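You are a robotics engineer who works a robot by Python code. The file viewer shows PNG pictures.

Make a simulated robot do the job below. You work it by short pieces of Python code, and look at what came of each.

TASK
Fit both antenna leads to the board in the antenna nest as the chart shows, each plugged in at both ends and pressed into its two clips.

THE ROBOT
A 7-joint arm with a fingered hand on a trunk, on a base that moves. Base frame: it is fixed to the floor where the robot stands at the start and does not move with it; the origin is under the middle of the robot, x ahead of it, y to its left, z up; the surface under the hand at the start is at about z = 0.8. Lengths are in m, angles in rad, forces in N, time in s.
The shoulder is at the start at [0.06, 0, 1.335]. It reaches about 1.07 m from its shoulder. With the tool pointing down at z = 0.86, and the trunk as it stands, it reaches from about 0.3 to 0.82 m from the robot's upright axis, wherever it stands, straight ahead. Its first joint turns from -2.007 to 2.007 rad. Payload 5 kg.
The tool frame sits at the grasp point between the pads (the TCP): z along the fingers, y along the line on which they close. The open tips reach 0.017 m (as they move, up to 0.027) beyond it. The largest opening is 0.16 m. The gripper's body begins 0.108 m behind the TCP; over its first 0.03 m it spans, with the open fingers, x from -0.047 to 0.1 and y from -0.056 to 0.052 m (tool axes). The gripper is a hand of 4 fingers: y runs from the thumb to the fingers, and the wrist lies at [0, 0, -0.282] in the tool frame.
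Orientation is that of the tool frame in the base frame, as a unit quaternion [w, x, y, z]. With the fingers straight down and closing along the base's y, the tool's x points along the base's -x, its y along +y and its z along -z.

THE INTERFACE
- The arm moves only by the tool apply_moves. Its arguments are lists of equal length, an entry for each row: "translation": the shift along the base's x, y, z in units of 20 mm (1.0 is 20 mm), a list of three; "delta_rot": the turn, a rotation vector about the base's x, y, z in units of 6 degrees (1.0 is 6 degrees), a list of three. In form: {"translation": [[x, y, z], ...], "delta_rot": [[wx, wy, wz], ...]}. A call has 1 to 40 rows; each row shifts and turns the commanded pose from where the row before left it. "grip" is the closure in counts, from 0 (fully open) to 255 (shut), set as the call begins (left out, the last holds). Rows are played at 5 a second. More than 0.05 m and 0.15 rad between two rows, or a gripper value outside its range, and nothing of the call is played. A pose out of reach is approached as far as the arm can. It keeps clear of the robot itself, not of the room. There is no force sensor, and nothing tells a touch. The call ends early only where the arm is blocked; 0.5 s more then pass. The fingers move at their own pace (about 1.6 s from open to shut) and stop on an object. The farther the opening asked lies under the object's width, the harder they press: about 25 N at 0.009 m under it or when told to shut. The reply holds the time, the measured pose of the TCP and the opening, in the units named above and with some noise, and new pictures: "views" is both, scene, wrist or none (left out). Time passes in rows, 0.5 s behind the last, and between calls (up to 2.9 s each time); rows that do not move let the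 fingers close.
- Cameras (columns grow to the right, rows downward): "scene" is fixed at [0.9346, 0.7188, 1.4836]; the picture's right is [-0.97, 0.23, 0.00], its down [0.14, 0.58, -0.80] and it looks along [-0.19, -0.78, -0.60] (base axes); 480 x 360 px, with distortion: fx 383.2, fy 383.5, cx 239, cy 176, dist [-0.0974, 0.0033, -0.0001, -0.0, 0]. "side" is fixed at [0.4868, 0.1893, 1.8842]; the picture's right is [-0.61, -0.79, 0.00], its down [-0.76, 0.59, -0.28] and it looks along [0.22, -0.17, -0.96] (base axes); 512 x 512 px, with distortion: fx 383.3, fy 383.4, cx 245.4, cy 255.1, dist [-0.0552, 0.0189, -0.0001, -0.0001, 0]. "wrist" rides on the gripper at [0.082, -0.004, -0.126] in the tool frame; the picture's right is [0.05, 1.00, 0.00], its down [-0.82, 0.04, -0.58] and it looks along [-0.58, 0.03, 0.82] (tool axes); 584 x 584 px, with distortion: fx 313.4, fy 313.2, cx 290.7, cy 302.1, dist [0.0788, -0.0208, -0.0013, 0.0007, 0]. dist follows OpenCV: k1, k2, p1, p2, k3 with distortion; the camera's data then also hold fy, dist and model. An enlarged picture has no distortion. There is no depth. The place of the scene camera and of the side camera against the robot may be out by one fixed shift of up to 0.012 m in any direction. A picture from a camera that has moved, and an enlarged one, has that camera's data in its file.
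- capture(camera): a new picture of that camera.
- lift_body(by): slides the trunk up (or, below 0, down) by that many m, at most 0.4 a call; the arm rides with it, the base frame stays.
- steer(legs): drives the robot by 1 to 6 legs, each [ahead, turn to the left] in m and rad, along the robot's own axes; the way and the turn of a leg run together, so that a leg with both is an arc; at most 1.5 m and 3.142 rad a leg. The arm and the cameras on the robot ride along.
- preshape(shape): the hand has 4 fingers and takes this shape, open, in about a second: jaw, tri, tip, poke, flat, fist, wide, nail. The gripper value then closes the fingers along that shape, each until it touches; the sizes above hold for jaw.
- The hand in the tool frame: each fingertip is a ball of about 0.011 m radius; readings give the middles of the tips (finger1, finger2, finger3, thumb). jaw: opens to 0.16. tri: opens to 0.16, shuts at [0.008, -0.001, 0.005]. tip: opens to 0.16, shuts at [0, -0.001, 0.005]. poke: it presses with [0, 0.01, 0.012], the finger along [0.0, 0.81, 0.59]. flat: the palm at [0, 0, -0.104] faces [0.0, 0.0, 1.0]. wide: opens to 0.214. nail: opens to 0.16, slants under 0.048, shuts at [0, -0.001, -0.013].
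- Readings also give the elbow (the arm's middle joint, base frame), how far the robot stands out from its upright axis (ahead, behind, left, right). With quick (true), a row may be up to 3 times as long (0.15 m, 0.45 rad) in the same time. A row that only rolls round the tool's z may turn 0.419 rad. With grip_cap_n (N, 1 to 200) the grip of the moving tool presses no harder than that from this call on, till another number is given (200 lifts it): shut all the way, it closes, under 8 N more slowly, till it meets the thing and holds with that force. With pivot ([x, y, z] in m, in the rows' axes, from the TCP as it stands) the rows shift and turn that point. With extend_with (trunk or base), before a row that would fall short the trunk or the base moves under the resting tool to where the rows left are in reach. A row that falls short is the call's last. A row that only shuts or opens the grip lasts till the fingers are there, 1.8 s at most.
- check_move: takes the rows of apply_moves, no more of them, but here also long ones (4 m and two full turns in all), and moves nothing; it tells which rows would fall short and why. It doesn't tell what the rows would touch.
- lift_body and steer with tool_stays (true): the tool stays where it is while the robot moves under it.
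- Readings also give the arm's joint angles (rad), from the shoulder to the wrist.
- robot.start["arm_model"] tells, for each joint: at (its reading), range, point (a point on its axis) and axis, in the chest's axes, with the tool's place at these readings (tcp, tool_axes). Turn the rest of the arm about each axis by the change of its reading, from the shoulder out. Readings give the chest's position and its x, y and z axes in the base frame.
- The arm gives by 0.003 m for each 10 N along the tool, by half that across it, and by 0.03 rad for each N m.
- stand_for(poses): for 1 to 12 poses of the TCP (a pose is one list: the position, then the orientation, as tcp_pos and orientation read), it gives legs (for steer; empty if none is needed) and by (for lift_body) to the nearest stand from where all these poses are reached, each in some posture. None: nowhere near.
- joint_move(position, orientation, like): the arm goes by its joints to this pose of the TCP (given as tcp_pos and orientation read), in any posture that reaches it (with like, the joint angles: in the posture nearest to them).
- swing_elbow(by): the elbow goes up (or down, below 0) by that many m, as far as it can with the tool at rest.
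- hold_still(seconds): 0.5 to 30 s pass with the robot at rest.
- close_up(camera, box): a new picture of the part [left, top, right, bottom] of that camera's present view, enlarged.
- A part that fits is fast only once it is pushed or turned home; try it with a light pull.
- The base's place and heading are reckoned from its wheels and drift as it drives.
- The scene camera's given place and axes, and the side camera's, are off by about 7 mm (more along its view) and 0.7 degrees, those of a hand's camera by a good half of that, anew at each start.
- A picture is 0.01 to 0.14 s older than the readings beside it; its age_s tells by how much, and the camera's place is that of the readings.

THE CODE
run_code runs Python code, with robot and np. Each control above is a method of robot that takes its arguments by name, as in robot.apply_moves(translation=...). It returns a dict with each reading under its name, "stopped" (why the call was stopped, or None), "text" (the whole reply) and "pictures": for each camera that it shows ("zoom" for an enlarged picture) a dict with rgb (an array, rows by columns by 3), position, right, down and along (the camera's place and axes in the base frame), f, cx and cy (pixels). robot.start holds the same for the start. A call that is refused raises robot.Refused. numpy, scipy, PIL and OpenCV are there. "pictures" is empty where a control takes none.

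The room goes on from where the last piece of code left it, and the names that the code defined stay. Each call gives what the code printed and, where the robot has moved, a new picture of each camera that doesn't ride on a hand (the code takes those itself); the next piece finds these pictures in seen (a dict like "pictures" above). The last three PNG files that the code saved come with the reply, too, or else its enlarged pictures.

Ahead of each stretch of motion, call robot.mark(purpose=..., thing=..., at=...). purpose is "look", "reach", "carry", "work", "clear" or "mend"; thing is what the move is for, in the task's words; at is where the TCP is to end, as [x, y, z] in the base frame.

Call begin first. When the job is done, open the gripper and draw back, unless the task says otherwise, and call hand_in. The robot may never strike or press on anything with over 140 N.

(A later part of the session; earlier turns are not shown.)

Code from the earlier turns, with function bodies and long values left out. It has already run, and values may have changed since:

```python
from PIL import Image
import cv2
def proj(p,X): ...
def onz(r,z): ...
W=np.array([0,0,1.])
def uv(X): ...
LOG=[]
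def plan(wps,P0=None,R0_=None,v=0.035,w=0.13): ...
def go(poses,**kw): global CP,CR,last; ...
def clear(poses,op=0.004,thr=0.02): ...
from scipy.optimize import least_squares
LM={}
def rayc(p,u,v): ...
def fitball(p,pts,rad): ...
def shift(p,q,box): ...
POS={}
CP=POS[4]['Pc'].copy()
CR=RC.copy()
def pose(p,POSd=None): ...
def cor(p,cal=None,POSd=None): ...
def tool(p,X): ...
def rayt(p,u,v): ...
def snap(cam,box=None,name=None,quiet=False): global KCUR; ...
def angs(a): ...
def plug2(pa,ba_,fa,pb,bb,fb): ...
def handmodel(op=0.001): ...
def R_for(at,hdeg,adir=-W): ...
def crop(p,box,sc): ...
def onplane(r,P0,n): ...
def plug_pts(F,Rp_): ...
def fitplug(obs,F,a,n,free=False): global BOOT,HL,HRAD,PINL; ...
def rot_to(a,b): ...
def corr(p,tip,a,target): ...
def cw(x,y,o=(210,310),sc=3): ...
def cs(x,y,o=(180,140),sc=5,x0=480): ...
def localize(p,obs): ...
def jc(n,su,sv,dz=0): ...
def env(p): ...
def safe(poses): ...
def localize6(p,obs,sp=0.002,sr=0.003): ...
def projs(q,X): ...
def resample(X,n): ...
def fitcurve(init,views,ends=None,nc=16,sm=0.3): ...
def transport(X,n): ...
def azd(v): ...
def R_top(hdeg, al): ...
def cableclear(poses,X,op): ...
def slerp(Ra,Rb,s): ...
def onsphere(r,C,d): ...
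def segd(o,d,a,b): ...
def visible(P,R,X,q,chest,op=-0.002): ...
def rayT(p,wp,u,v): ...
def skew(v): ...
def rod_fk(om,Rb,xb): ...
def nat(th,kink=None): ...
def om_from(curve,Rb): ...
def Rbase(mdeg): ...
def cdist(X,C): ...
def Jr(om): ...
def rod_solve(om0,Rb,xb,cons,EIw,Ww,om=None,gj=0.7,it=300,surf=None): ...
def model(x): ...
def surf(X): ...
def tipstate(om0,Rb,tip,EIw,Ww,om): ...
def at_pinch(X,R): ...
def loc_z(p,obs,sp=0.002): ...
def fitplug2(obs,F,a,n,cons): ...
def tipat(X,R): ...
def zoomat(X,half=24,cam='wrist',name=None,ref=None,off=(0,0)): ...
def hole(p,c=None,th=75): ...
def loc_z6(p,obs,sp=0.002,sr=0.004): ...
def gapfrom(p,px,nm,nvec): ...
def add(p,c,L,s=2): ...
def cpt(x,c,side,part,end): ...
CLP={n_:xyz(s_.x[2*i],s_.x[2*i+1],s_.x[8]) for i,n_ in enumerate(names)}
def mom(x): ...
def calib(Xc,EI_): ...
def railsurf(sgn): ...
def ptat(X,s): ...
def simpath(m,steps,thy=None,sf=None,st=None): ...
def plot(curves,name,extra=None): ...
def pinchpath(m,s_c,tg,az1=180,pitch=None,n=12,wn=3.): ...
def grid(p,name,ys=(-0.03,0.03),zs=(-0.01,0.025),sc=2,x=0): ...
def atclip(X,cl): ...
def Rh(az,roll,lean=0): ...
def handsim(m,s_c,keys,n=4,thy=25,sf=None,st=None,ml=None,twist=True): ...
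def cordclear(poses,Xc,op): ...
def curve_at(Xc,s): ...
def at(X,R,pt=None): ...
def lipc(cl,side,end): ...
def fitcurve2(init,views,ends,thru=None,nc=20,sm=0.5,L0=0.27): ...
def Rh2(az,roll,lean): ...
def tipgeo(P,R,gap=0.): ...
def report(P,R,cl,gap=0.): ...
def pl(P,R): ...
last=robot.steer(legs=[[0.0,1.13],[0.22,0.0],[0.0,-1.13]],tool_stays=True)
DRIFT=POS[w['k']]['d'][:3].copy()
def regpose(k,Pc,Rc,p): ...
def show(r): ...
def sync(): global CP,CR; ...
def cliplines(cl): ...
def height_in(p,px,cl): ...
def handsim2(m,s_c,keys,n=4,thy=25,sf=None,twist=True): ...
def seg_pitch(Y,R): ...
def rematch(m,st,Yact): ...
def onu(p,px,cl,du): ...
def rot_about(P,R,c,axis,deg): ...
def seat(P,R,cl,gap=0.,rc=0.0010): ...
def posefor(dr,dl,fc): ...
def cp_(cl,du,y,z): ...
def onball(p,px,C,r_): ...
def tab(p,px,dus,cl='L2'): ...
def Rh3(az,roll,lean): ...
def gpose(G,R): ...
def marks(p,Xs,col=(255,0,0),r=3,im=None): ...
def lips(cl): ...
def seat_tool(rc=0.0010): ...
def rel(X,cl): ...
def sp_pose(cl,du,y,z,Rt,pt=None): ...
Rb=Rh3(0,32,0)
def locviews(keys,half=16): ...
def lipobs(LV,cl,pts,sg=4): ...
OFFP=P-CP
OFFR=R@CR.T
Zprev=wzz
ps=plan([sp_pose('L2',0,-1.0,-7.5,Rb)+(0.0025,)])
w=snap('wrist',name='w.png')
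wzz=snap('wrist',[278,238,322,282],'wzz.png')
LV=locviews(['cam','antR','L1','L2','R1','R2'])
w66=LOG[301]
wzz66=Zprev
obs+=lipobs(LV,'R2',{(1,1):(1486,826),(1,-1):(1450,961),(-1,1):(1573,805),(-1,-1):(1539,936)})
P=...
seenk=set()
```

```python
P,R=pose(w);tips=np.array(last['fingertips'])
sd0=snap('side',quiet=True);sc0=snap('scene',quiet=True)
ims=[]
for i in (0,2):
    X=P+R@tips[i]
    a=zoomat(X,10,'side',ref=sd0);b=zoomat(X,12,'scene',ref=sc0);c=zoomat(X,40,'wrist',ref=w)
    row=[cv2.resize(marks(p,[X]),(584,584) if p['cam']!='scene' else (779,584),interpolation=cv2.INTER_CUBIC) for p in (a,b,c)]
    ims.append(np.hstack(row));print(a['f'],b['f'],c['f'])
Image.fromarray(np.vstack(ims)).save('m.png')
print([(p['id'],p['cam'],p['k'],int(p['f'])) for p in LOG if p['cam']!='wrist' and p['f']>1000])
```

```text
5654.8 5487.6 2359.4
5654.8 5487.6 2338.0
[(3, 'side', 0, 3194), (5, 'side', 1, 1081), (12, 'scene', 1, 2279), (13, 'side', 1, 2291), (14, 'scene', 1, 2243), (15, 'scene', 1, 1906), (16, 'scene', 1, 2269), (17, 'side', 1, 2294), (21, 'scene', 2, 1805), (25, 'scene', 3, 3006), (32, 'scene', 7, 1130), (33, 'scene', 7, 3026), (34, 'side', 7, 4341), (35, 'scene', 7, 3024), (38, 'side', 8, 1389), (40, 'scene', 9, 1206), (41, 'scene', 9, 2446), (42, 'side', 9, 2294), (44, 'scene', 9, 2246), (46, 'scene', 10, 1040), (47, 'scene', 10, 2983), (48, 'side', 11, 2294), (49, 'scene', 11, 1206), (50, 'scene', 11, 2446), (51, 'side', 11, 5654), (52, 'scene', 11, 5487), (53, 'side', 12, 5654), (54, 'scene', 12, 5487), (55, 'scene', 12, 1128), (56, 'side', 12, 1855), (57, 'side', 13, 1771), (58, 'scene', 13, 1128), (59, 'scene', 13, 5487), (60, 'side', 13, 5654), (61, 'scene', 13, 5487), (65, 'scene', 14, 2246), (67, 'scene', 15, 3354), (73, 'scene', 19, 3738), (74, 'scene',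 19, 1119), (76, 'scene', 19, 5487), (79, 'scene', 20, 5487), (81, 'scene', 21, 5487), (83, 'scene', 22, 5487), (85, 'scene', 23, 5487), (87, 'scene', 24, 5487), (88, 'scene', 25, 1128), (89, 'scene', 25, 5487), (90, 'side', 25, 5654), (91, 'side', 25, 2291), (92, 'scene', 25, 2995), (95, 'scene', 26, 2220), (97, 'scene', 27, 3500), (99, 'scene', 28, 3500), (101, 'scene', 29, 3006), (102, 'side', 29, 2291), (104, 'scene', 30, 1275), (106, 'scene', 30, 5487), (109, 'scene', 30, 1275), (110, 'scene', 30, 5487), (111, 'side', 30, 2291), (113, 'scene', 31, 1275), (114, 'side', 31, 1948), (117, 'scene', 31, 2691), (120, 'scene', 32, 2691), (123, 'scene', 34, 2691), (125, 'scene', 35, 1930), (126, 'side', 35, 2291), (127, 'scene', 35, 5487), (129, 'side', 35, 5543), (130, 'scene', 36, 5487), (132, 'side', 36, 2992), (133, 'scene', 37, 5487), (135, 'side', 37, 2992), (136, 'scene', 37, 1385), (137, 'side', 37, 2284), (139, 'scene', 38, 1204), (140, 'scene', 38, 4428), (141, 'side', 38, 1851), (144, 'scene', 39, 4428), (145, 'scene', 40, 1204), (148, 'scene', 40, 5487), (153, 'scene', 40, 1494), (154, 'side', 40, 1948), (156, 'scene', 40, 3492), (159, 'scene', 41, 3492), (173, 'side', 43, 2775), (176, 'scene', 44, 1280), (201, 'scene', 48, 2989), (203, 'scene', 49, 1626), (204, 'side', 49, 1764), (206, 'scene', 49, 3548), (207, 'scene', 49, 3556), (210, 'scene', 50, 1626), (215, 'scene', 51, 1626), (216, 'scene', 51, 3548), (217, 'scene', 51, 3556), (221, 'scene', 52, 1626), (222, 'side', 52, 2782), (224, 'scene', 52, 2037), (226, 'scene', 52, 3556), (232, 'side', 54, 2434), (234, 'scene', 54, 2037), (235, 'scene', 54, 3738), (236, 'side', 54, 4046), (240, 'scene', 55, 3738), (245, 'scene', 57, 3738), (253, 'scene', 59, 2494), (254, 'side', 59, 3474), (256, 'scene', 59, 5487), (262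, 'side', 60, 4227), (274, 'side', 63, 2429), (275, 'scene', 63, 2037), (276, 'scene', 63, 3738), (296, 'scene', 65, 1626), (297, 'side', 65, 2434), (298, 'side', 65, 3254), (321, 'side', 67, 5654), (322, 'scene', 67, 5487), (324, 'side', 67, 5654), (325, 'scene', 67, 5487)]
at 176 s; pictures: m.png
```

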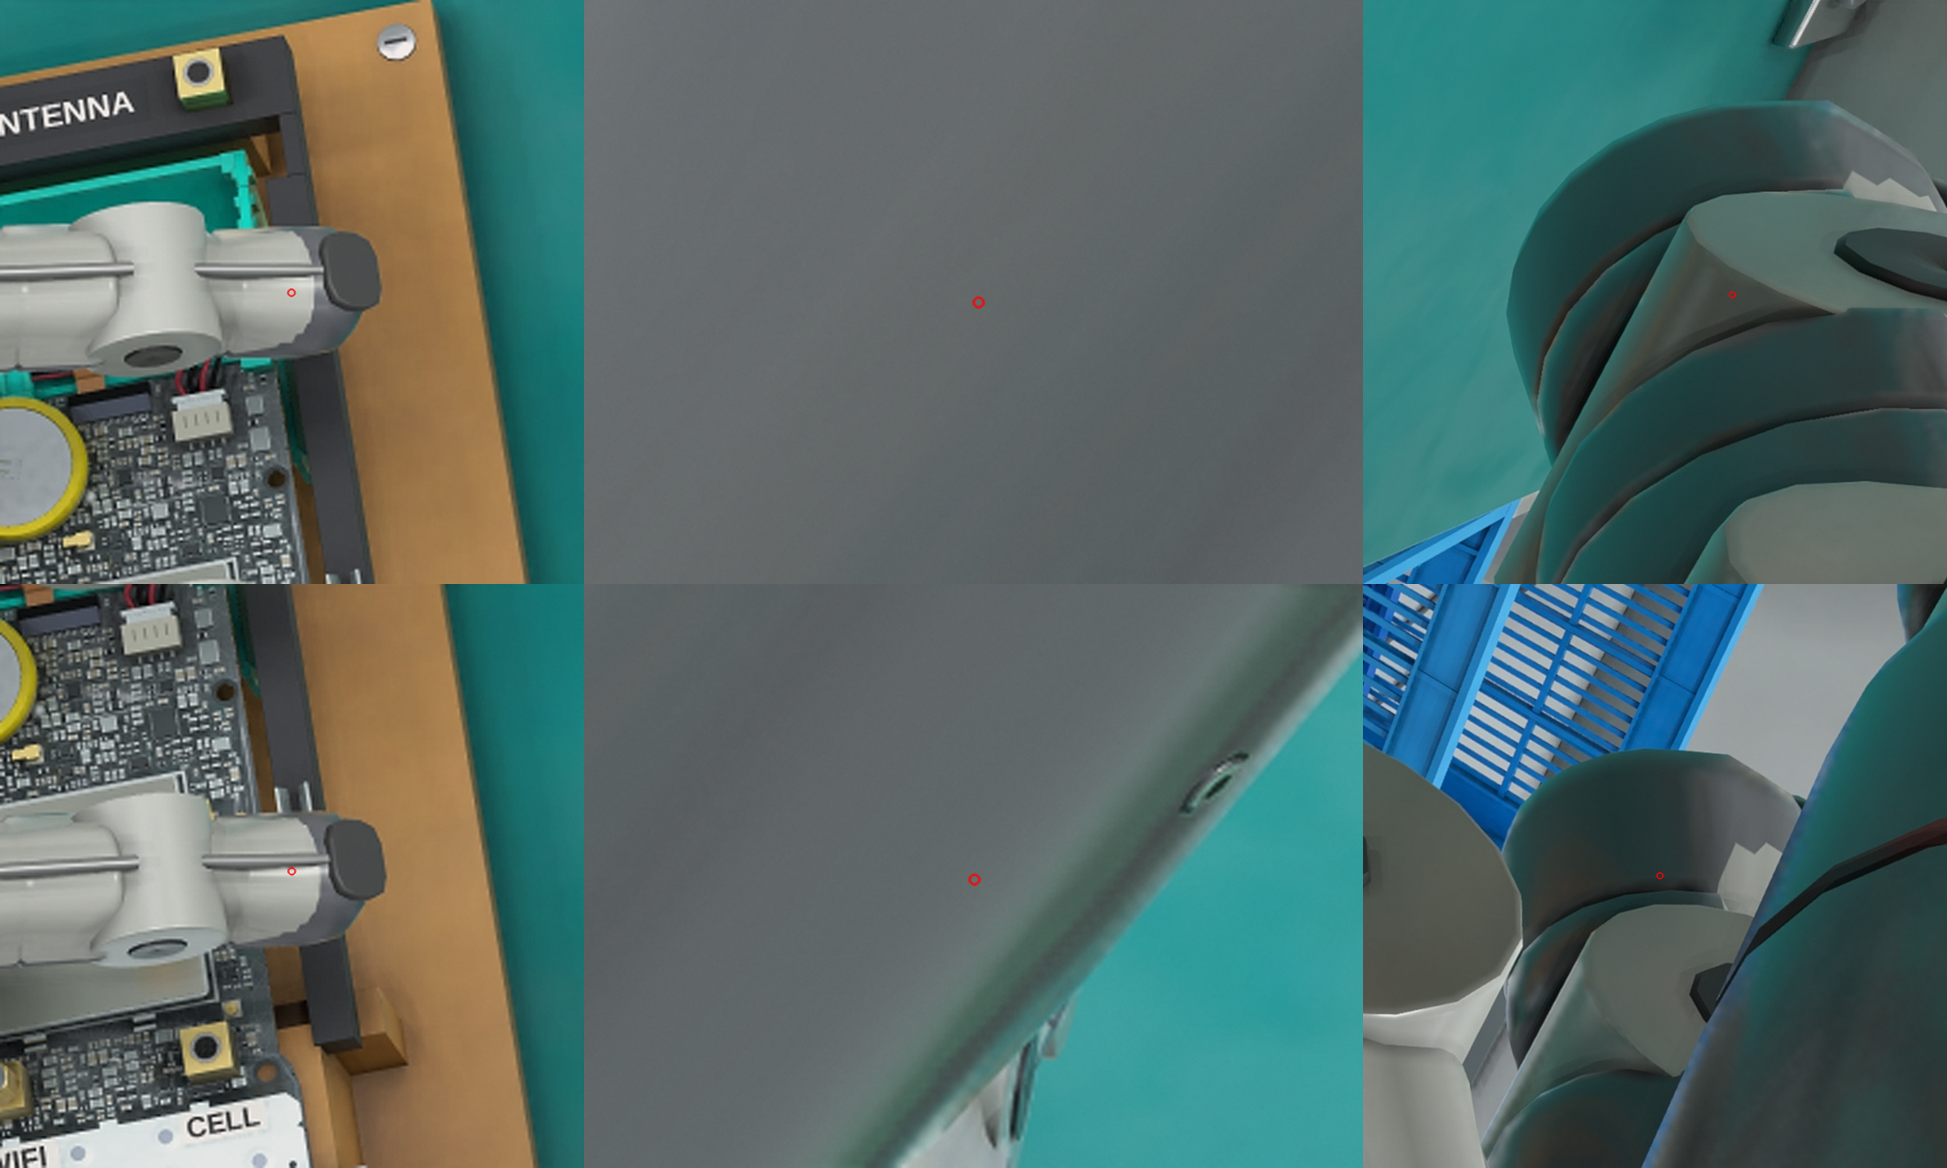

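```python
out=[]
for p in LOG:
    if p['cam']!='wrist' and p['f']>2200:
        Pq,Rq=pose(p);q=cor(p);d=Pq-q['position'];d/=np.linalg.norm(d);a=proj(q,Pq);H_,W_=p['rgb'].shape[:2]
        if 0<a[0]<W_ and 0<a[1]<H_: out.append((round(abs(d@Rq[:,0]),2),p['id'],p['cam'],p['k'],int(p['f']),(Rq.T@d).round(2).tolist()))
out.sort(reverse=True)
for o_ in out[:24]: print(o_)
```

```text
(np.float64(0.99), 12, 'scene', 1, 2279, [-0.99, 0.03, 0.16])
(np.float64(0.97), 133, 'scene', 37, 5487, [-0.97, -0.2, 0.13])
(np.float64(0.96), 87, 'scene', 24, 5487, [0.96, 0.09, 0.28])
(np.float64(0.96), 85, 'scene', 23, 5487, [0.96, 0.09, 0.28])
(np.float64(0.96), 83, 'scene', 22, 5487, [0.96, 0.09, 0.27])
(np.float64(0.96), 81, 'scene', 21, 5487, [0.96, 0.09, 0.27])
(np.float64(0.96), 79, 'scene', 20, 5487, [0.96, 0.09, 0.27])
(np.float64(0.95), 76, 'scene', 19, 5487, [0.95, 0.14, 0.29])
(np.float64(0.95), 73, 'scene', 19, 3738, [0.95, 0.14, 0.29])
(np.float64(0.87), 130, 'scene', 36, 5487, [-0.87, -0.02, 0.49])
(np.float64(0.77), 101, 'scene', 29, 3006, [0.77, -0.53, 0.36])
(np.float64(0.69), 254, 'side', 59, 3474, [0.69, -0.64, 0.34])
(np.float64(0.69), 236, 'side', 54, 4046, [0.69, -0.49, 0.53])
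(np.float64(0.69), 232, 'side', 54, 2434, [0.69, -0.49, 0.53])
(np.float64(0.66), 245, 'scene', 57, 3738, [0.66, 0.33, 0.68])
(np.float64(0.66), 129, 'side', 35, 5543, [-0.66, -0.26, 0.71])
(np.float64(0.66), 126, 'side', 35, 2291, [-0.66, -0.26, 0.71])
(np.float64(0.62), 274, 'side', 63, 2429, [0.62, -0.73, 0.28])
(np.float64(0.61), 262, 'side', 60, 4227, [0.61, -0.74, 0.28])
(np.float64(0.57), 256, 'scene', 59, 5487, [0.57, 0.01, 0.82])
(np.float64(0.57), 253, 'scene', 59, 2494, [0.57, 0.01, 0.82])
(np.float64(0.55), 120, 'scene', 32, 2691, [0.55, 0.38, 0.74])
(np.float64(0.54), 123, 'scene', 34, 2691, [0.54, 0.38, 0.75])
(np.float64(0.52), 276, 'scene', 63, 3738, [0.52, -0.15, 0.84])
at 176 s; pictures: none, as the robot has not moved
```

```python
def toolview(p,x0=0.0,yr=(-0.035,0.035),zr=(-0.02,0.03),sc=14000,grid=True):
    """resample picture on the tool plane x=x0"""
    Pq,Rq=pose(p);q=cor(p)
    ys=np.arange(yr[0],yr[1],1/sc);zs=np.arange(zr[0],zr[1],1/sc)
    Y,Zz=np.meshgrid(ys,zs);X=Pq+np.stack([np.full_like(Y,x0),Y,Zz],-1)@Rq.T
    c=(X-q['position'])@np.c_[q['right'],q['down'],q['along']]
    mx=(q['cx']+q['f']*c[...,0]/c[...,2]).astype(np.float32);my=(q['cy']+q['f']*c[...,1]/c[...,2]).astype(np.float32)
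    im=cv2.remap(p['rgb'],mx,my,cv2.INTER_CUBIC)
    if grid:
        for y in np.arange(np.ceil(yr[0]/0.005)*0.005,yr[1],0.005):
            for z in np.arange(np.ceil(zr[0]/0.005)*0.005,zr[1],0.005):
                cv2.circle(im,(int((y-yr[0])*sc),int((z-zr[0])*sc)),3 if abs(y)+abs(z)<1e-6 else 1,(255,255,0),-1)
    return im
ims=[toolview(LOG[i]) for i in (133,87,76,130)]
Image.fromarray(np.vstack([np.hstack(ims[:2]),np.hstack(ims[2:])])).save('m.png')
```

```text
at 176 s; pictures: m.png
```

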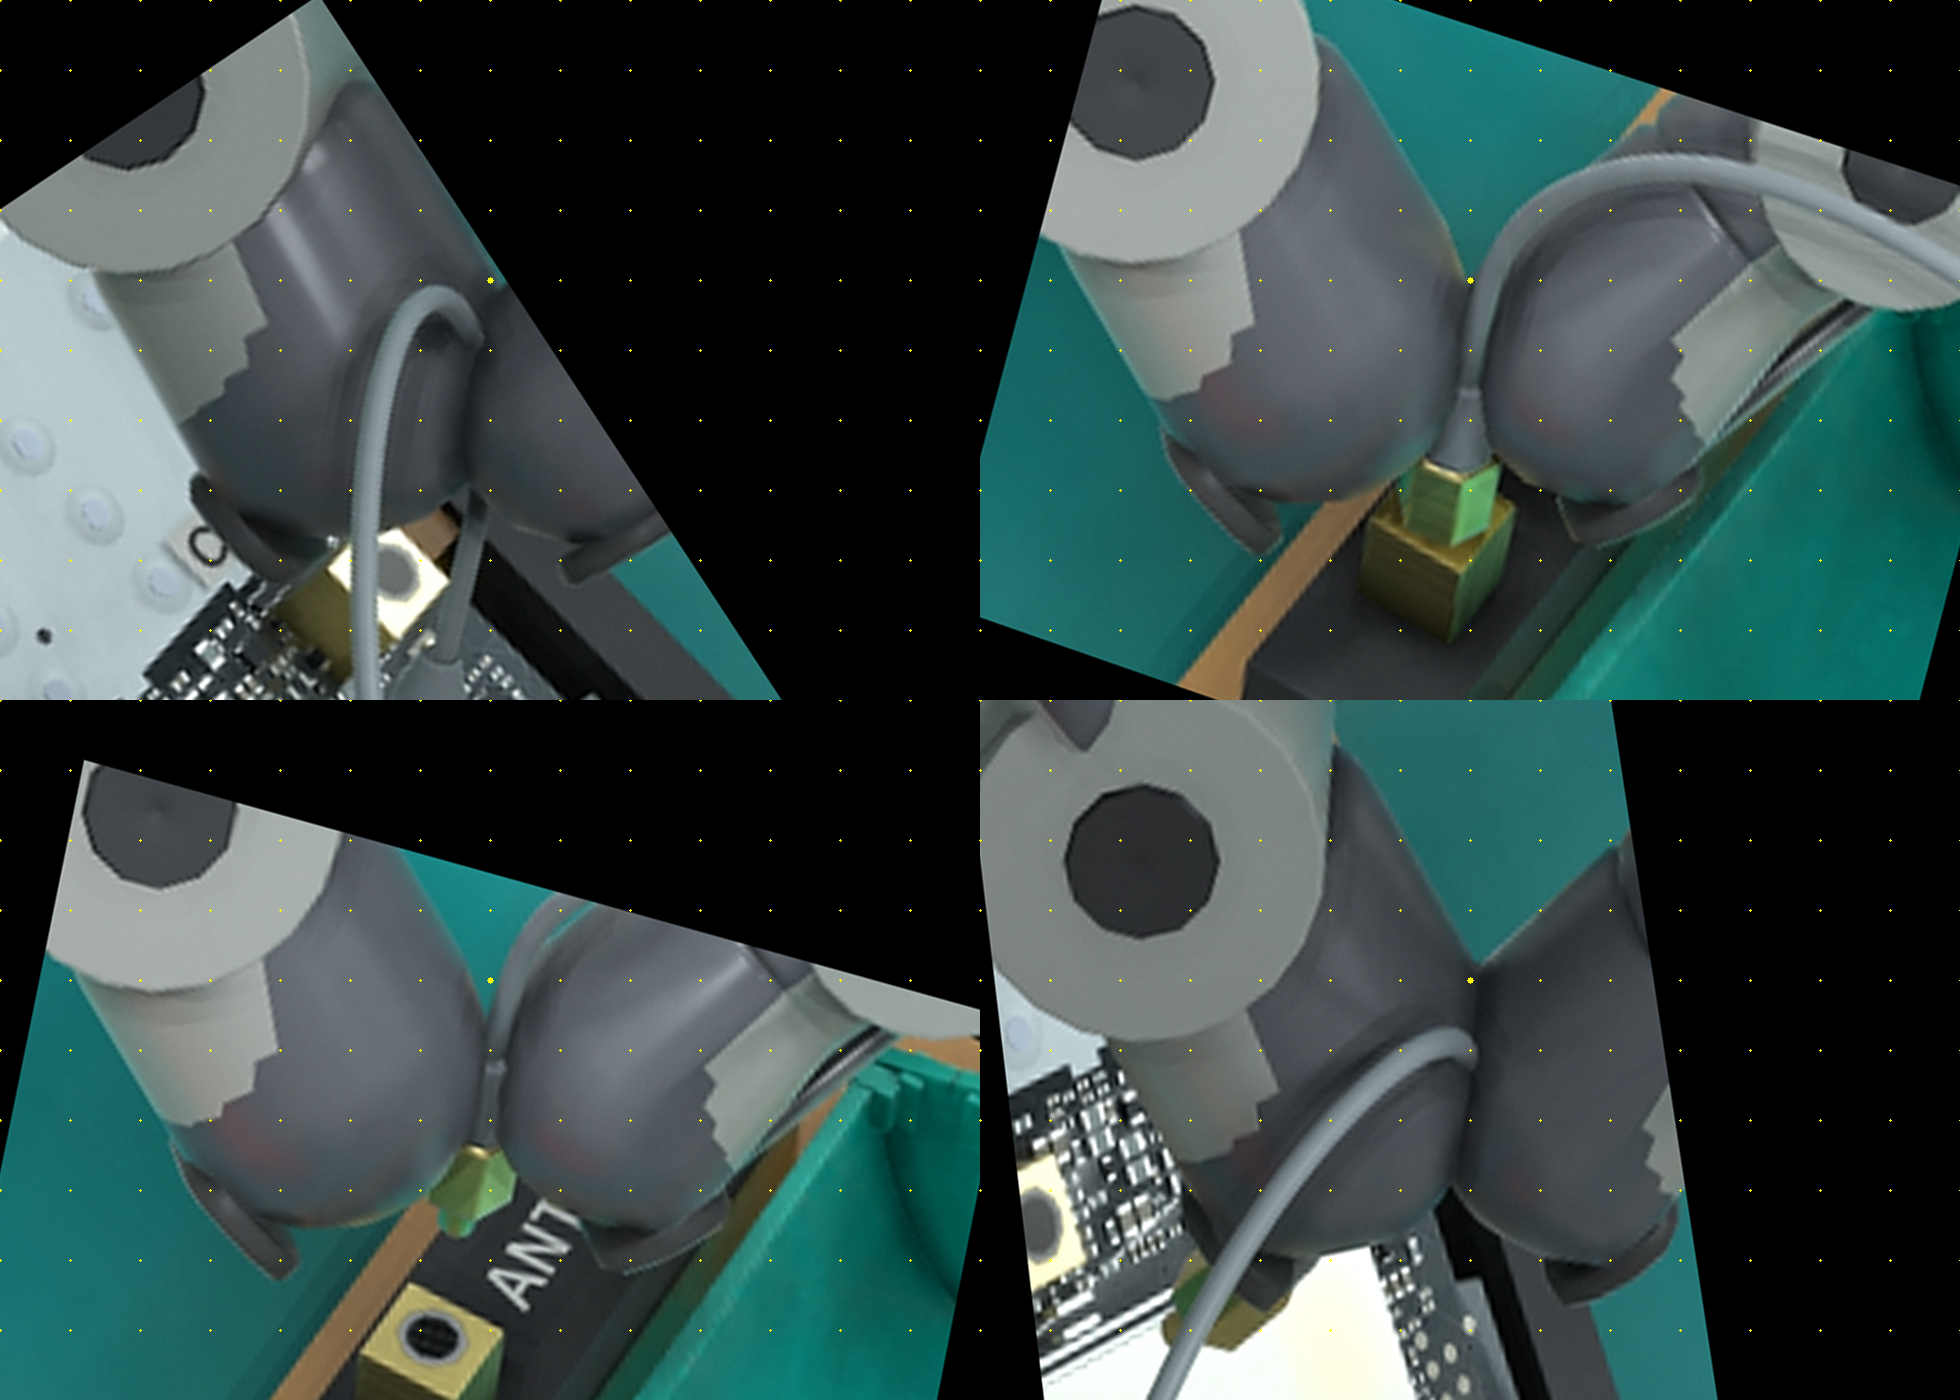

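```python
firstpic={}
for p in LOG: firstpic.setdefault(p['k'],p)
for k in range(55,68):
    p=firstpic[k];Pq,Rq=pose(p);t=p['tips'];f_=t[1]+[0,0,0.0009];t_=t[3]+[0,0,0.0005];f_[0]=t_[0]=0
    F_=rel(Pq+Rq@f_,'L2');T_=rel(Pq+Rq@t_,'L2')
    roll=np.degrees(np.arcsin(Rq[2,1]));lean=np.degrees(np.arcsin(-Rq[2,0]))
    nl=min([rel(Pq+Rq@(f_+[x,-0.0022,0.0121]),'L2') for x in(-0.004,0.004)],key=lambda a:a[2])
    def dl(c,r): return min(np.linalg.norm([max(abs(c[0])-2.93,0),c[1]-y,c[2]-4.4]) for y in(-2.4,2.4))-r
    print(k,'roll %.0f lean %.0f'%(roll,lean),'F',F_,'lip %.1f'%dl(F_,10.4),'nail',nl,'T',T_,'lip %.1f'%dl(T_,12.2),'rail %.1f'%(np.hypot(T_[1]-3.6,max(T_[2],0))-12.2),'rd-chain',((p['P']+DRIFT-POS[k]['Pc'])*1e3).round(1),'loc' if np.any(POS[k]['d']) else '')
ims=[]
for k in (58,59,60,61,62,63):
    c=[p for p in LOG if p['k']==k and p['cam']=='wrist' and 1400<p['f']<5000]
    print(k,[(p['id'],int(p['f'])) for p in c])
    if c: ims.append(c[0]['rgb'])
while len(ims)<6: ims.append(ims[0]*0)
Image.fromarray(np.vstack([np.hstack(ims[:3]),np.hstack(ims[3:])])).save('m.png')
```

```text
55 roll 23 lean 30 F [-11.6  -5.1  13.5] lip 2.5 nail [-14.   -8.7   1.3] T [-14.6  12.    8.3] lip 3.4 rail -0.4 rd-chain [-1.5 -0.   0.1] loc
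56 roll 23 lean 30 F [-10.8  -5.4  13.8] lip 2.2 nail [-13.3  -8.9   1.6] T [-13.8  11.7   8.6] lip 2.7 rail -0.4 rd-chain [-2.3  0.3  1.8] 
57 roll 19 lean 46 F [-7.  -3.9 13.6] lip -0.2 nail [-12.7  -7.4   2.5] T [-11.6  12.7   9.1] lip 2.1 rail 0.7 rd-chain [-0.2  1.   0.1] loc
58 roll 36 lean 37 F [-9.4  1.1 12.9] lip 0.4 nail [-13.5  -5.7   2.7] T [-14.3  16.2   2.8] lip 5.8 rail 0.7 rd-chain [0.  1.5 0.9] loc
59 roll 37 lean 30 F [-0.5  0.5 13. ] lip -1.6 nail [-2.9 -6.2  2.2] T [-4.9 15.7  3.5] lip 1.3 rail 0.4 rd-chain [-0.2  1.2  1.7] loc
60 roll 46 lean 25 F [-0.7  0.4 12.4] lip -2.2 nail [-1.6 -7.8  2.5] T [-7.6 21.4 -6.9] lip 10.4 rail 5.6 rd-chain [0.3 2.9 1.4] loc
61 roll 46 lean 25 F [-1.1 -2.7 11.9] lip -2.9 nail [ -2.1 -11.    2. ] T [-7.7 15.5 -6.1] lip 5.3 rail -0.3 rd-chain [1.  2.7 1.7] 
62 roll 46 lean 25 F [-1.2 -2.8 13.2] lip -1.6 nail [ -2.2 -11.    3.2] T [-7.3 16.3 -3.7] lip 4.5 rail 0.5 rd-chain [0.3 1.4 0. ] loc
63 roll 46 lean 25 F [ 0.3 -3.9 13.7] lip -1.0 nail [ -0.8 -12.2   3.7] T [-7.8 17.8 -8.1] lip 8.2 rail 2.0 rd-chain [-0.3  1.4 -0.3] loc
64 roll 26 lean 5 F [ 3.8 16.9 39.4] lip 27.5 nail [ 6.6 13.4 27.2] T [ 3.8 34.8 33. ] lip 31.0 rail 33.2 rd-chain [ 0.3 -0.2 -0.7] loc
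65 roll 32 lean 0 F [-4.9 -3.4 20.5] lip 5.9 nail [-9.  -7.9  9. ] T [-4.9 13.8 12.4] lip 1.9 rail 3.9 rd-chain [-1.2  0.2  0. ] loc
66 roll 32 lean -0 F [ 0.3 -1.  13.5] lip -1.2 nail [-3.7 -5.6  2.1] T [ 0.3 13.8  7.9] lip -0.3 rail 0.7 rd-chain [1.  4.3 5.6] loc
67 roll 32 lean -0 F [ 0.3 -2.1 13.7] lip -1.1 nail [-3.7 -6.7  2.3] T [ 0.3 14.3  7. ] lip -0.0 rail 0.6 rd-chain [ 0.6  4.3 10.2] loc
58 [(249, 4583), (250, 3094)]
59 [(252, 4583), (255, 3074), (257, 1531)]
60 [(259, 4583), (260, 1837), (261, 3082)]
61 [(264, 4583), (265, 1837)]
62 [(267, 4164), (268, 1837)]
63 [(270, 4164), (271, 1837), (273, 1669)]
at 176 s; pictures: m.png
```

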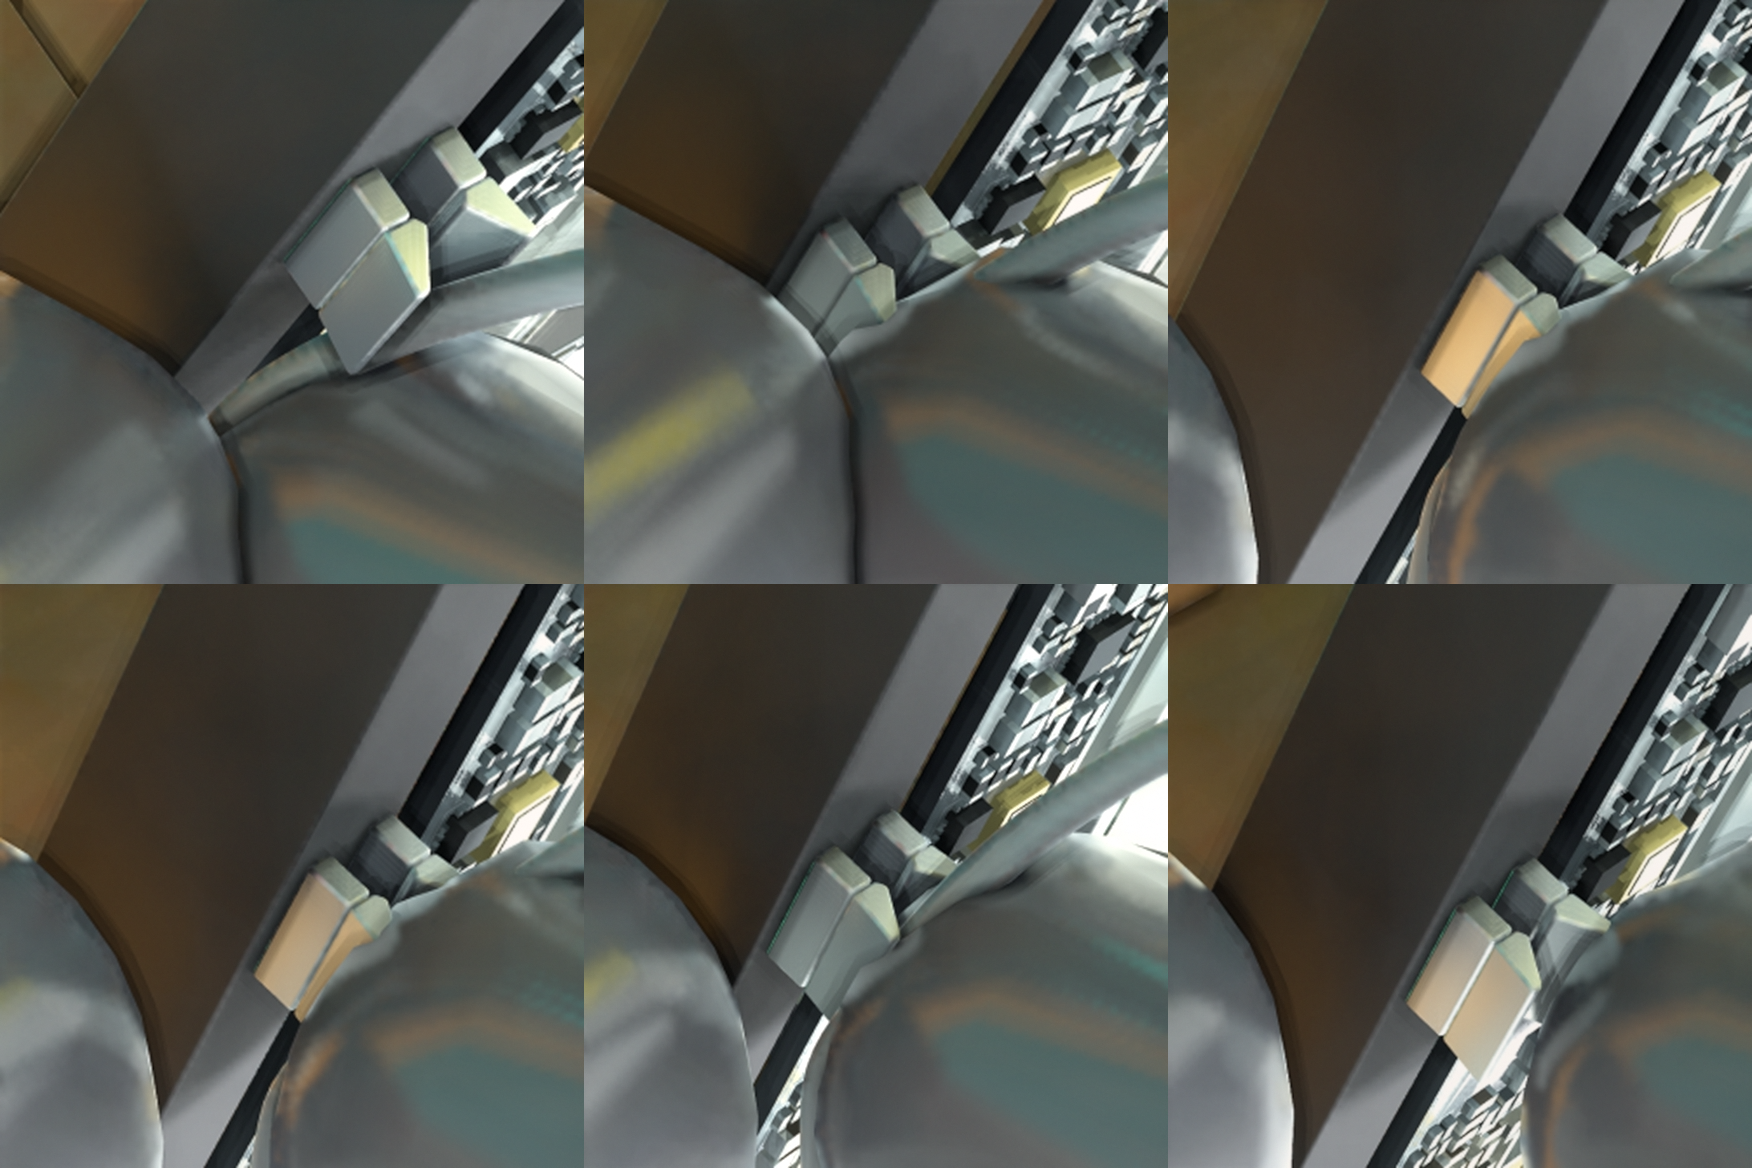

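```python
FBs=np.array([0,0.0075,0.0068]);FBo=np.array([0,0.0123,0.0068]);NF=np.array([0,-0.0022,0.0121])
Rtrue=OFFR@CR;print('F free shut now',rel(CP+OFFP+Rtrue@FBs,'L2'))
for roll in (45,50,54,58):
    Rq=Rh3(0,roll,0);Pq=cp_('L2',0.3,-6.2,2.3)-Rq@(FBo+NF)
    print(roll,'F',rel(Pq+Rq@FBo,'L2'),'T',rel(Pq+Rq@np.array([0,-0.0144,0.004]),'L2'));clear([(Pq,Rq)],0.005,0.025)
for px in [(340,250),(347,120)]: print(rel(onz(rayc(wzz66,*px),CLP['L2'][2]+0.0008),'L2'))
```

```text
F free shut now [ 0.  -3.7  2.3]
45 F [ 0.3  0.8 12.4] T [ 0.3 21.7 -4.5]
clear {('nails', 'plate'): (0.0184, 0), ('nails', 'frame'): (-0.0001, 0), ('nails', 'board'): (0.003, 0), ('thtip', 'plate'): (0.0194, 0), ('thtip', 'frame'): (0.0065, 0), ('thtip', 'board'): (0.017, 0), ('ftip', 'frame'): (-0.0002, 0), ('ftip', 'board'): (0.0023, 0), ('th', 'tray'): (0.0064, 0)}
50 F [ 0.3  1.7 11.8] T [ 0.3 21.  -6.9]
clear {('nails', 'table'): (0.0249, 0), ('nails', 'plate'): (0.0167, 0), ('nails', 'frame'): (-0.0003, 0), ('nails', 'board'): (0.003, 0), ('thtip', 'plate'): (0.017, 0), ('thtip', 'frame'): (0.0057, 0), ('thtip', 'board'): (0.0162, 0), ('ftip', 'frame'): (-0.001, 0), ('ftip', 'board'): (0.0024, 0), ('th', 'tray'): (0.0062, 0)}
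54 F [ 0.3  2.3 11.2] T [ 0.3 20.3 -8.8]
clear {('nails', 'table'): (0.0237, 0), ('nails', 'plate'): (0.0155, 0), ('nails', 'frame'): (-0.0004, 0), ('nails', 'board'): (0.0029, 0), ('thtip', 'table'): (0.0234, 0), ('thtip', 'plate'): (0.0152, 0), ('thtip', 'frame'): (0.0049, 0), ('thtip', 'board'): (0.0154, 0), ('ftip', 'frame'): (-0.0016, 0), ('ftip', 'board'): (0.0025, 0), ('th', 'table'): (0.0217, 0), ('th', 'plate'): (0.0245, 0), ('th', 'tray'): (0.0062, 0), ('f2', 'frame'): (0.0244, 0)}
58 F [ 0.3  2.9 10.6] T [  0.3  19.4 -10.6]
clear {('nails', 'table'): (0.0226, 0), ('nails', 'plate'): (0.0144, 0), ('nails', 'frame'): (-0.0005, 0), ('nails', 'board'): (0.0029, 0), ('thtip', 'table'): (0.0215, 0), ('thtip', 'plate'): (0.0133, 0), ('thtip', 'frame'): (0.0041, 0), ('thtip', 'board'): (0.0146, 0), ('ftip', 'frame'): (-0.0022, 0), ('ftip', 'board'): (0.0026, 0), ('th', 'table'): (0.015, 0), ('th', 'plate'): (0.0211, 0), ('th', 'tray'): (0.0062, 0), ('f2', 'frame'): (0.0237, 0)}
[ 5.2 -5.7  0.8]
[11.  -5.5  0.8]
at 176 s; pictures: none, as the robot has not moved
```

```python
def fpose(cl,du,y,z,Rt,fb): return sp_pose(cl,du,y,z,Rt,fb)
p1=[fpose('L2',0.2,0.0,4.5,Rb,FBs)]
Pa=p1[0][0]+OFFP;Fa=rel(Pa+Rb@FBo,'L2');print('free F after opening',Fa)
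p2=[]
for s in (0.2,0.4,0.6,0.8,1.0):
    Rq=Rh3(0,32+20*s,0);Fq=Fa+(np.array([0.3,1.3,6.0])-Fa)*s;p2.append(fpose('L2',*Fq,Rq,FBo))
safe(p1+p2)
robot.mark(purpose='work',thing='grey lead, near left clip',at=list(p2[-1][0]-DRIFT))
r=go(p1);r=go(p2,grip=249)
w=snap('wrist',name='w.png');wz=snap('wrist',[243,200,353,310],'wz.png');wzz=snap('wrist',[278,238,322,282],'wzz.png')
POS[w['k']]['d']=np.r_[w['P']+DRIFT+OFFP-POS[w['k']]['P'],POS[66]['d'][3:]]
LV=locviews(['cam','antR','L1','L2','R1','R2'])
```

```text
free F after opening [ 0.2 -4.1  7. ]
rows 6 net turn 20.0
t 176.5 stopped None uv [0.0379 0.0471 0.8586] err mm [-0.1  2.   7.3] deg [-0.51  0.29 -0.19]
 open 0.0002 tips [[0.03, 0.1082, -0.0023], [-0.0001, 0.0104, 0.0061], [-0.0291, 0.107, -0.0019], [0.0003, -0.0058, 0.003]] q [-0.618, 1.237, -0.36, 1.536, -0.281, 0.99, 2.196] elbow [-0.15  0.12  1.43]
t 177.9 stopped None uv [0.0377 0.0516 0.8491] err mm [-0.2  2.3  3.6] deg [-0.2  -0.03 -0.1 ]
 open 0.0048 tips [[0.0301, 0.124, -0.0152], [0.0004, 0.017, 0.0078], [-0.0294, 0.1176, -0.0091], [-0.0001, -0.0153, 0.0035]] q [-0.7, 1.513, -0.447, 1.15, -0.485, 1.525, 2.089] elbow [-0.18  0.14  1.32]
pose 68 reading-chain [-0.2  2.3  3.6] cam-chain [-0.4  2.7  3. ] [-0.2  -0.03 -0.1 ]
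w.png wrist id 327 f 313.4 c 290.7 302.1
wz.png wrist id 328 f 1668.3 c 253.6 540.3
wzz.png wrist id 329 f 4164.9 c 168.4 849.7
at 178 s; pictures: scene, side, wz.png, wzz.png, m.png
```

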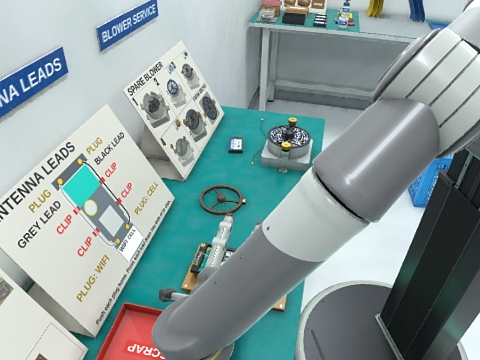

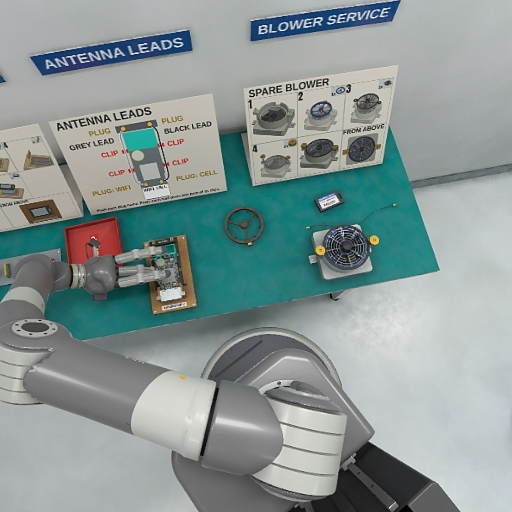

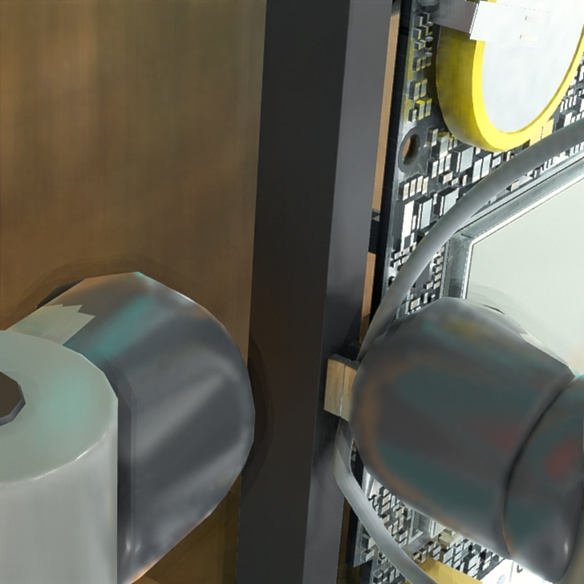

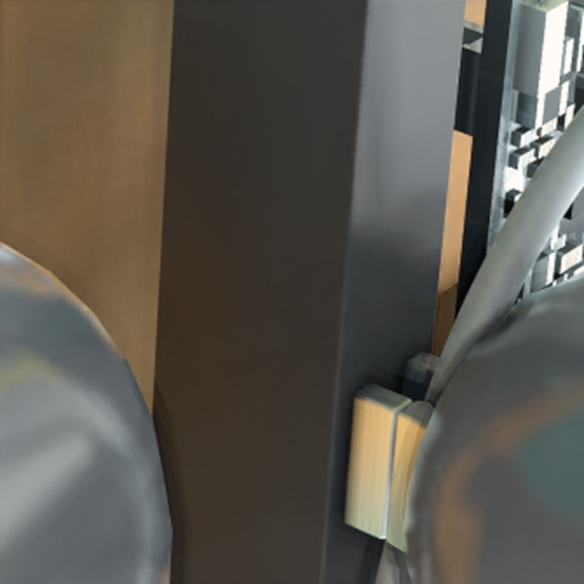

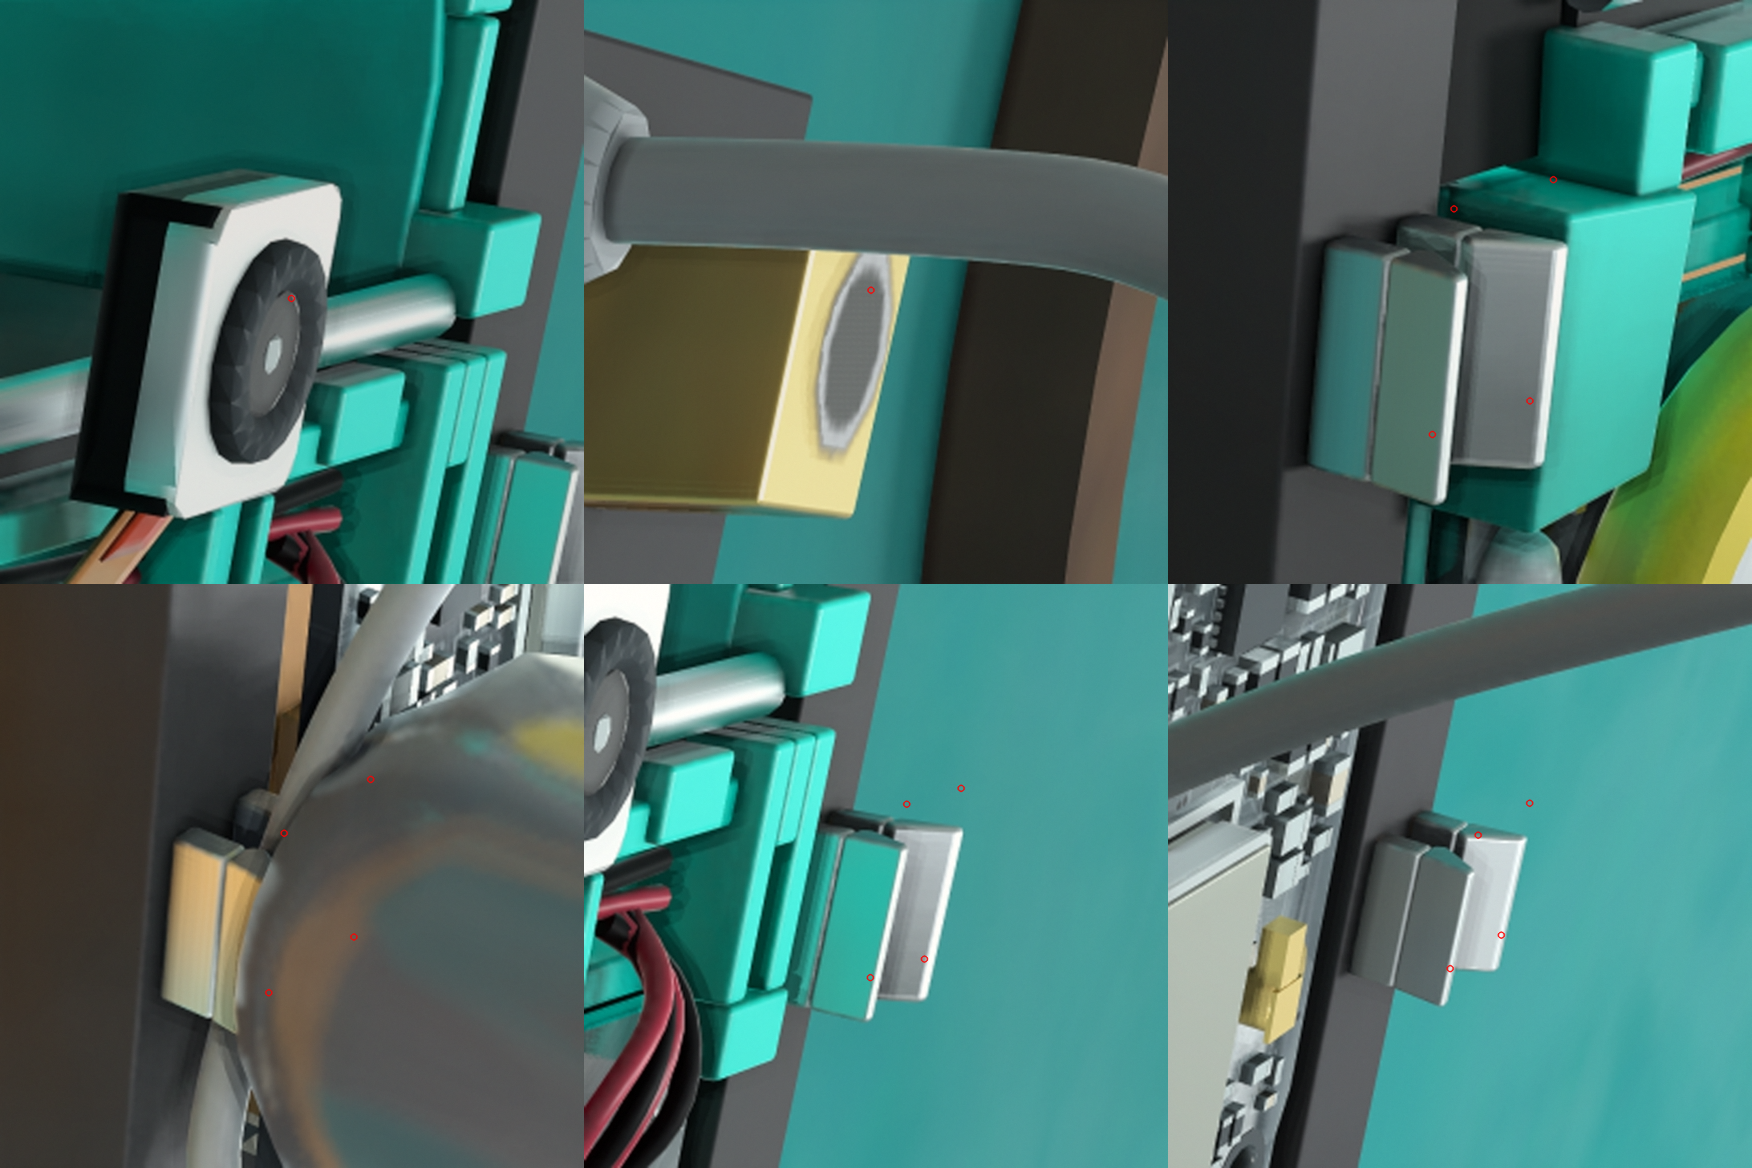

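```python
obs=[(LM['cam'],(272,355),LV['cam'],3),(LM['antR'],(853-584,350),LV['antR'],4)]
obs+=lipobs(LV,'L1',{(1,1):(1460,279),(1,-1):(1440,498),(-1,1):(1561,246),(-1,-1):(1539,463)})
obs+=lipobs(LV,'R1',{(1,1):(903,847),(1,-1):(869,1016),(-1,1):(958,829),(-1,-1):(924,997)})
obs+=lipobs(LV,'R2',{(1,1):(1472,872),(1,-1):(1445,1002),(-1,1):(1523,839),(-1,-1):(1496,967)})
loc_z6(w,obs,sp=0.005,sr=0.008)
P,R=pose(w);print('off',((P-CP)*1e3).round(2))
zz=LV['L2']
fb,e=fitball(zz,[(238,400),(243,340),(260,285),(290,230),(325,187),(240,460),(254,520),(280,575)],0.0104);print(fb,e)
rs=[rayt(zz,*a) for a in [(238,400),(243,340),(260,285),(290,230),(325,187),(240,460),(254,520),(280,575)]]
s=least_squares(lambda c:[np.linalg.norm(np.cross(np.array([0,c[0],c[1]])-o,d))-0.0104 for o,d in rs],[0.014,0.007]);print(s.x,np.abs(s.fun).max())
FB=np.r_[0,s.x];print('F',rel(P+R@FB,'L2'),'nail',rel(P+R@(FB+NF),'L2'))
for px in [(290,228),(318,170),(345,120),(380,62),(222,500),(218,570)]: tab(zz,px,[0,2,4,6,8,10] if px[1]<400 else [-10,-8,-6,-4,-2])
im=marks(zz,[cp_('L2',d,0,1.1) for d in (-9,-6,-3,0,3,6,9)],(0,255,0));im=marks(zz,[cp_('L2',d,0,3.1) for d in (-9,-6,-3,0,3,6,9)],im=im);im=marks(zz,[cp_('L2',d,2.37,z) for d in (-2.95,2.95) for z in(0,2)],(0,0,255),im=im)
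Image.fromarray(im).resize((1168,1168),Image.BICUBIC).save('m.png')
```

```text
loc [ 2.33  2.5   1.65 -7.44 -6.24  0.05] [ 4.7 -0.   0.6  0.2 -0.5 -0.5 -0.7  0.4 -1.2 -0.1 -1.3  0.3 -1.2  0.1 -1.6  0.8 -1.5  0.3 -1.9  0.6  0.8 -0.9  0.7 -0.3  0.8 -0.9  0.6 -0.1]
off [2.22 3.52 2.98]
[0.0176 0.0081 0.0104] 5.811469872663358e-05
[0.0177 0.0081] 5.586829385288705e-05
F [ 0.7 -0.9 12.6] nail [ 0.7 -9.1  3.5]
(290, 228) [[0.0, -5.9, -1.4], [2.0, -2.8, 0.6], [4.0, 0.3, 2.5], [6.0, 3.5, 4.5], [8.0, 6.6, 6.5], [10.0, 9.7, 8.5]]
(318, 170) [[-0.0, -10.0, -3.1], [2.0, -6.8, -1.0], [4.0, -3.6, 1.0], [6.0, -0.3, 3.0], [8.0, 2.9, 5.0], [10.0, 6.1, 7.0]]
(345, 120) [[-0.0, -13.7, -4.5], [2.0, -10.4, -2.4], [4.0, -7.1, -0.4], [6.0, -3.8, 1.7], [8.0, -0.5, 3.7], [10.0, 2.9, 5.8]]
(380, 62) [[0.0, -18.3, -6.1], [2.0, -14.9, -4.0], [4.0, -11.5, -1.9], [6.0, -8.0, 0.2], [8.0, -4.6, 2.3], [10.0, -1.2, 4.4]]
(222, 500) [[-10.0, -3.8, -1.8], [-8.0, -1.1, -0.1], [-6.0, 1.7, 1.7], [-4.0, 4.4, 3.5], [-2.0, 7.2, 5.3]]
(218, 570) [[-10.0, -0.1, 0.7], [-8.0, 2.6, 2.4], [-6.0, 5.3, 4.1], [-4.0, 8.0, 5.8], [-2.0, 10.6, 7.6]]
at 178 s; pictures: m.png
```

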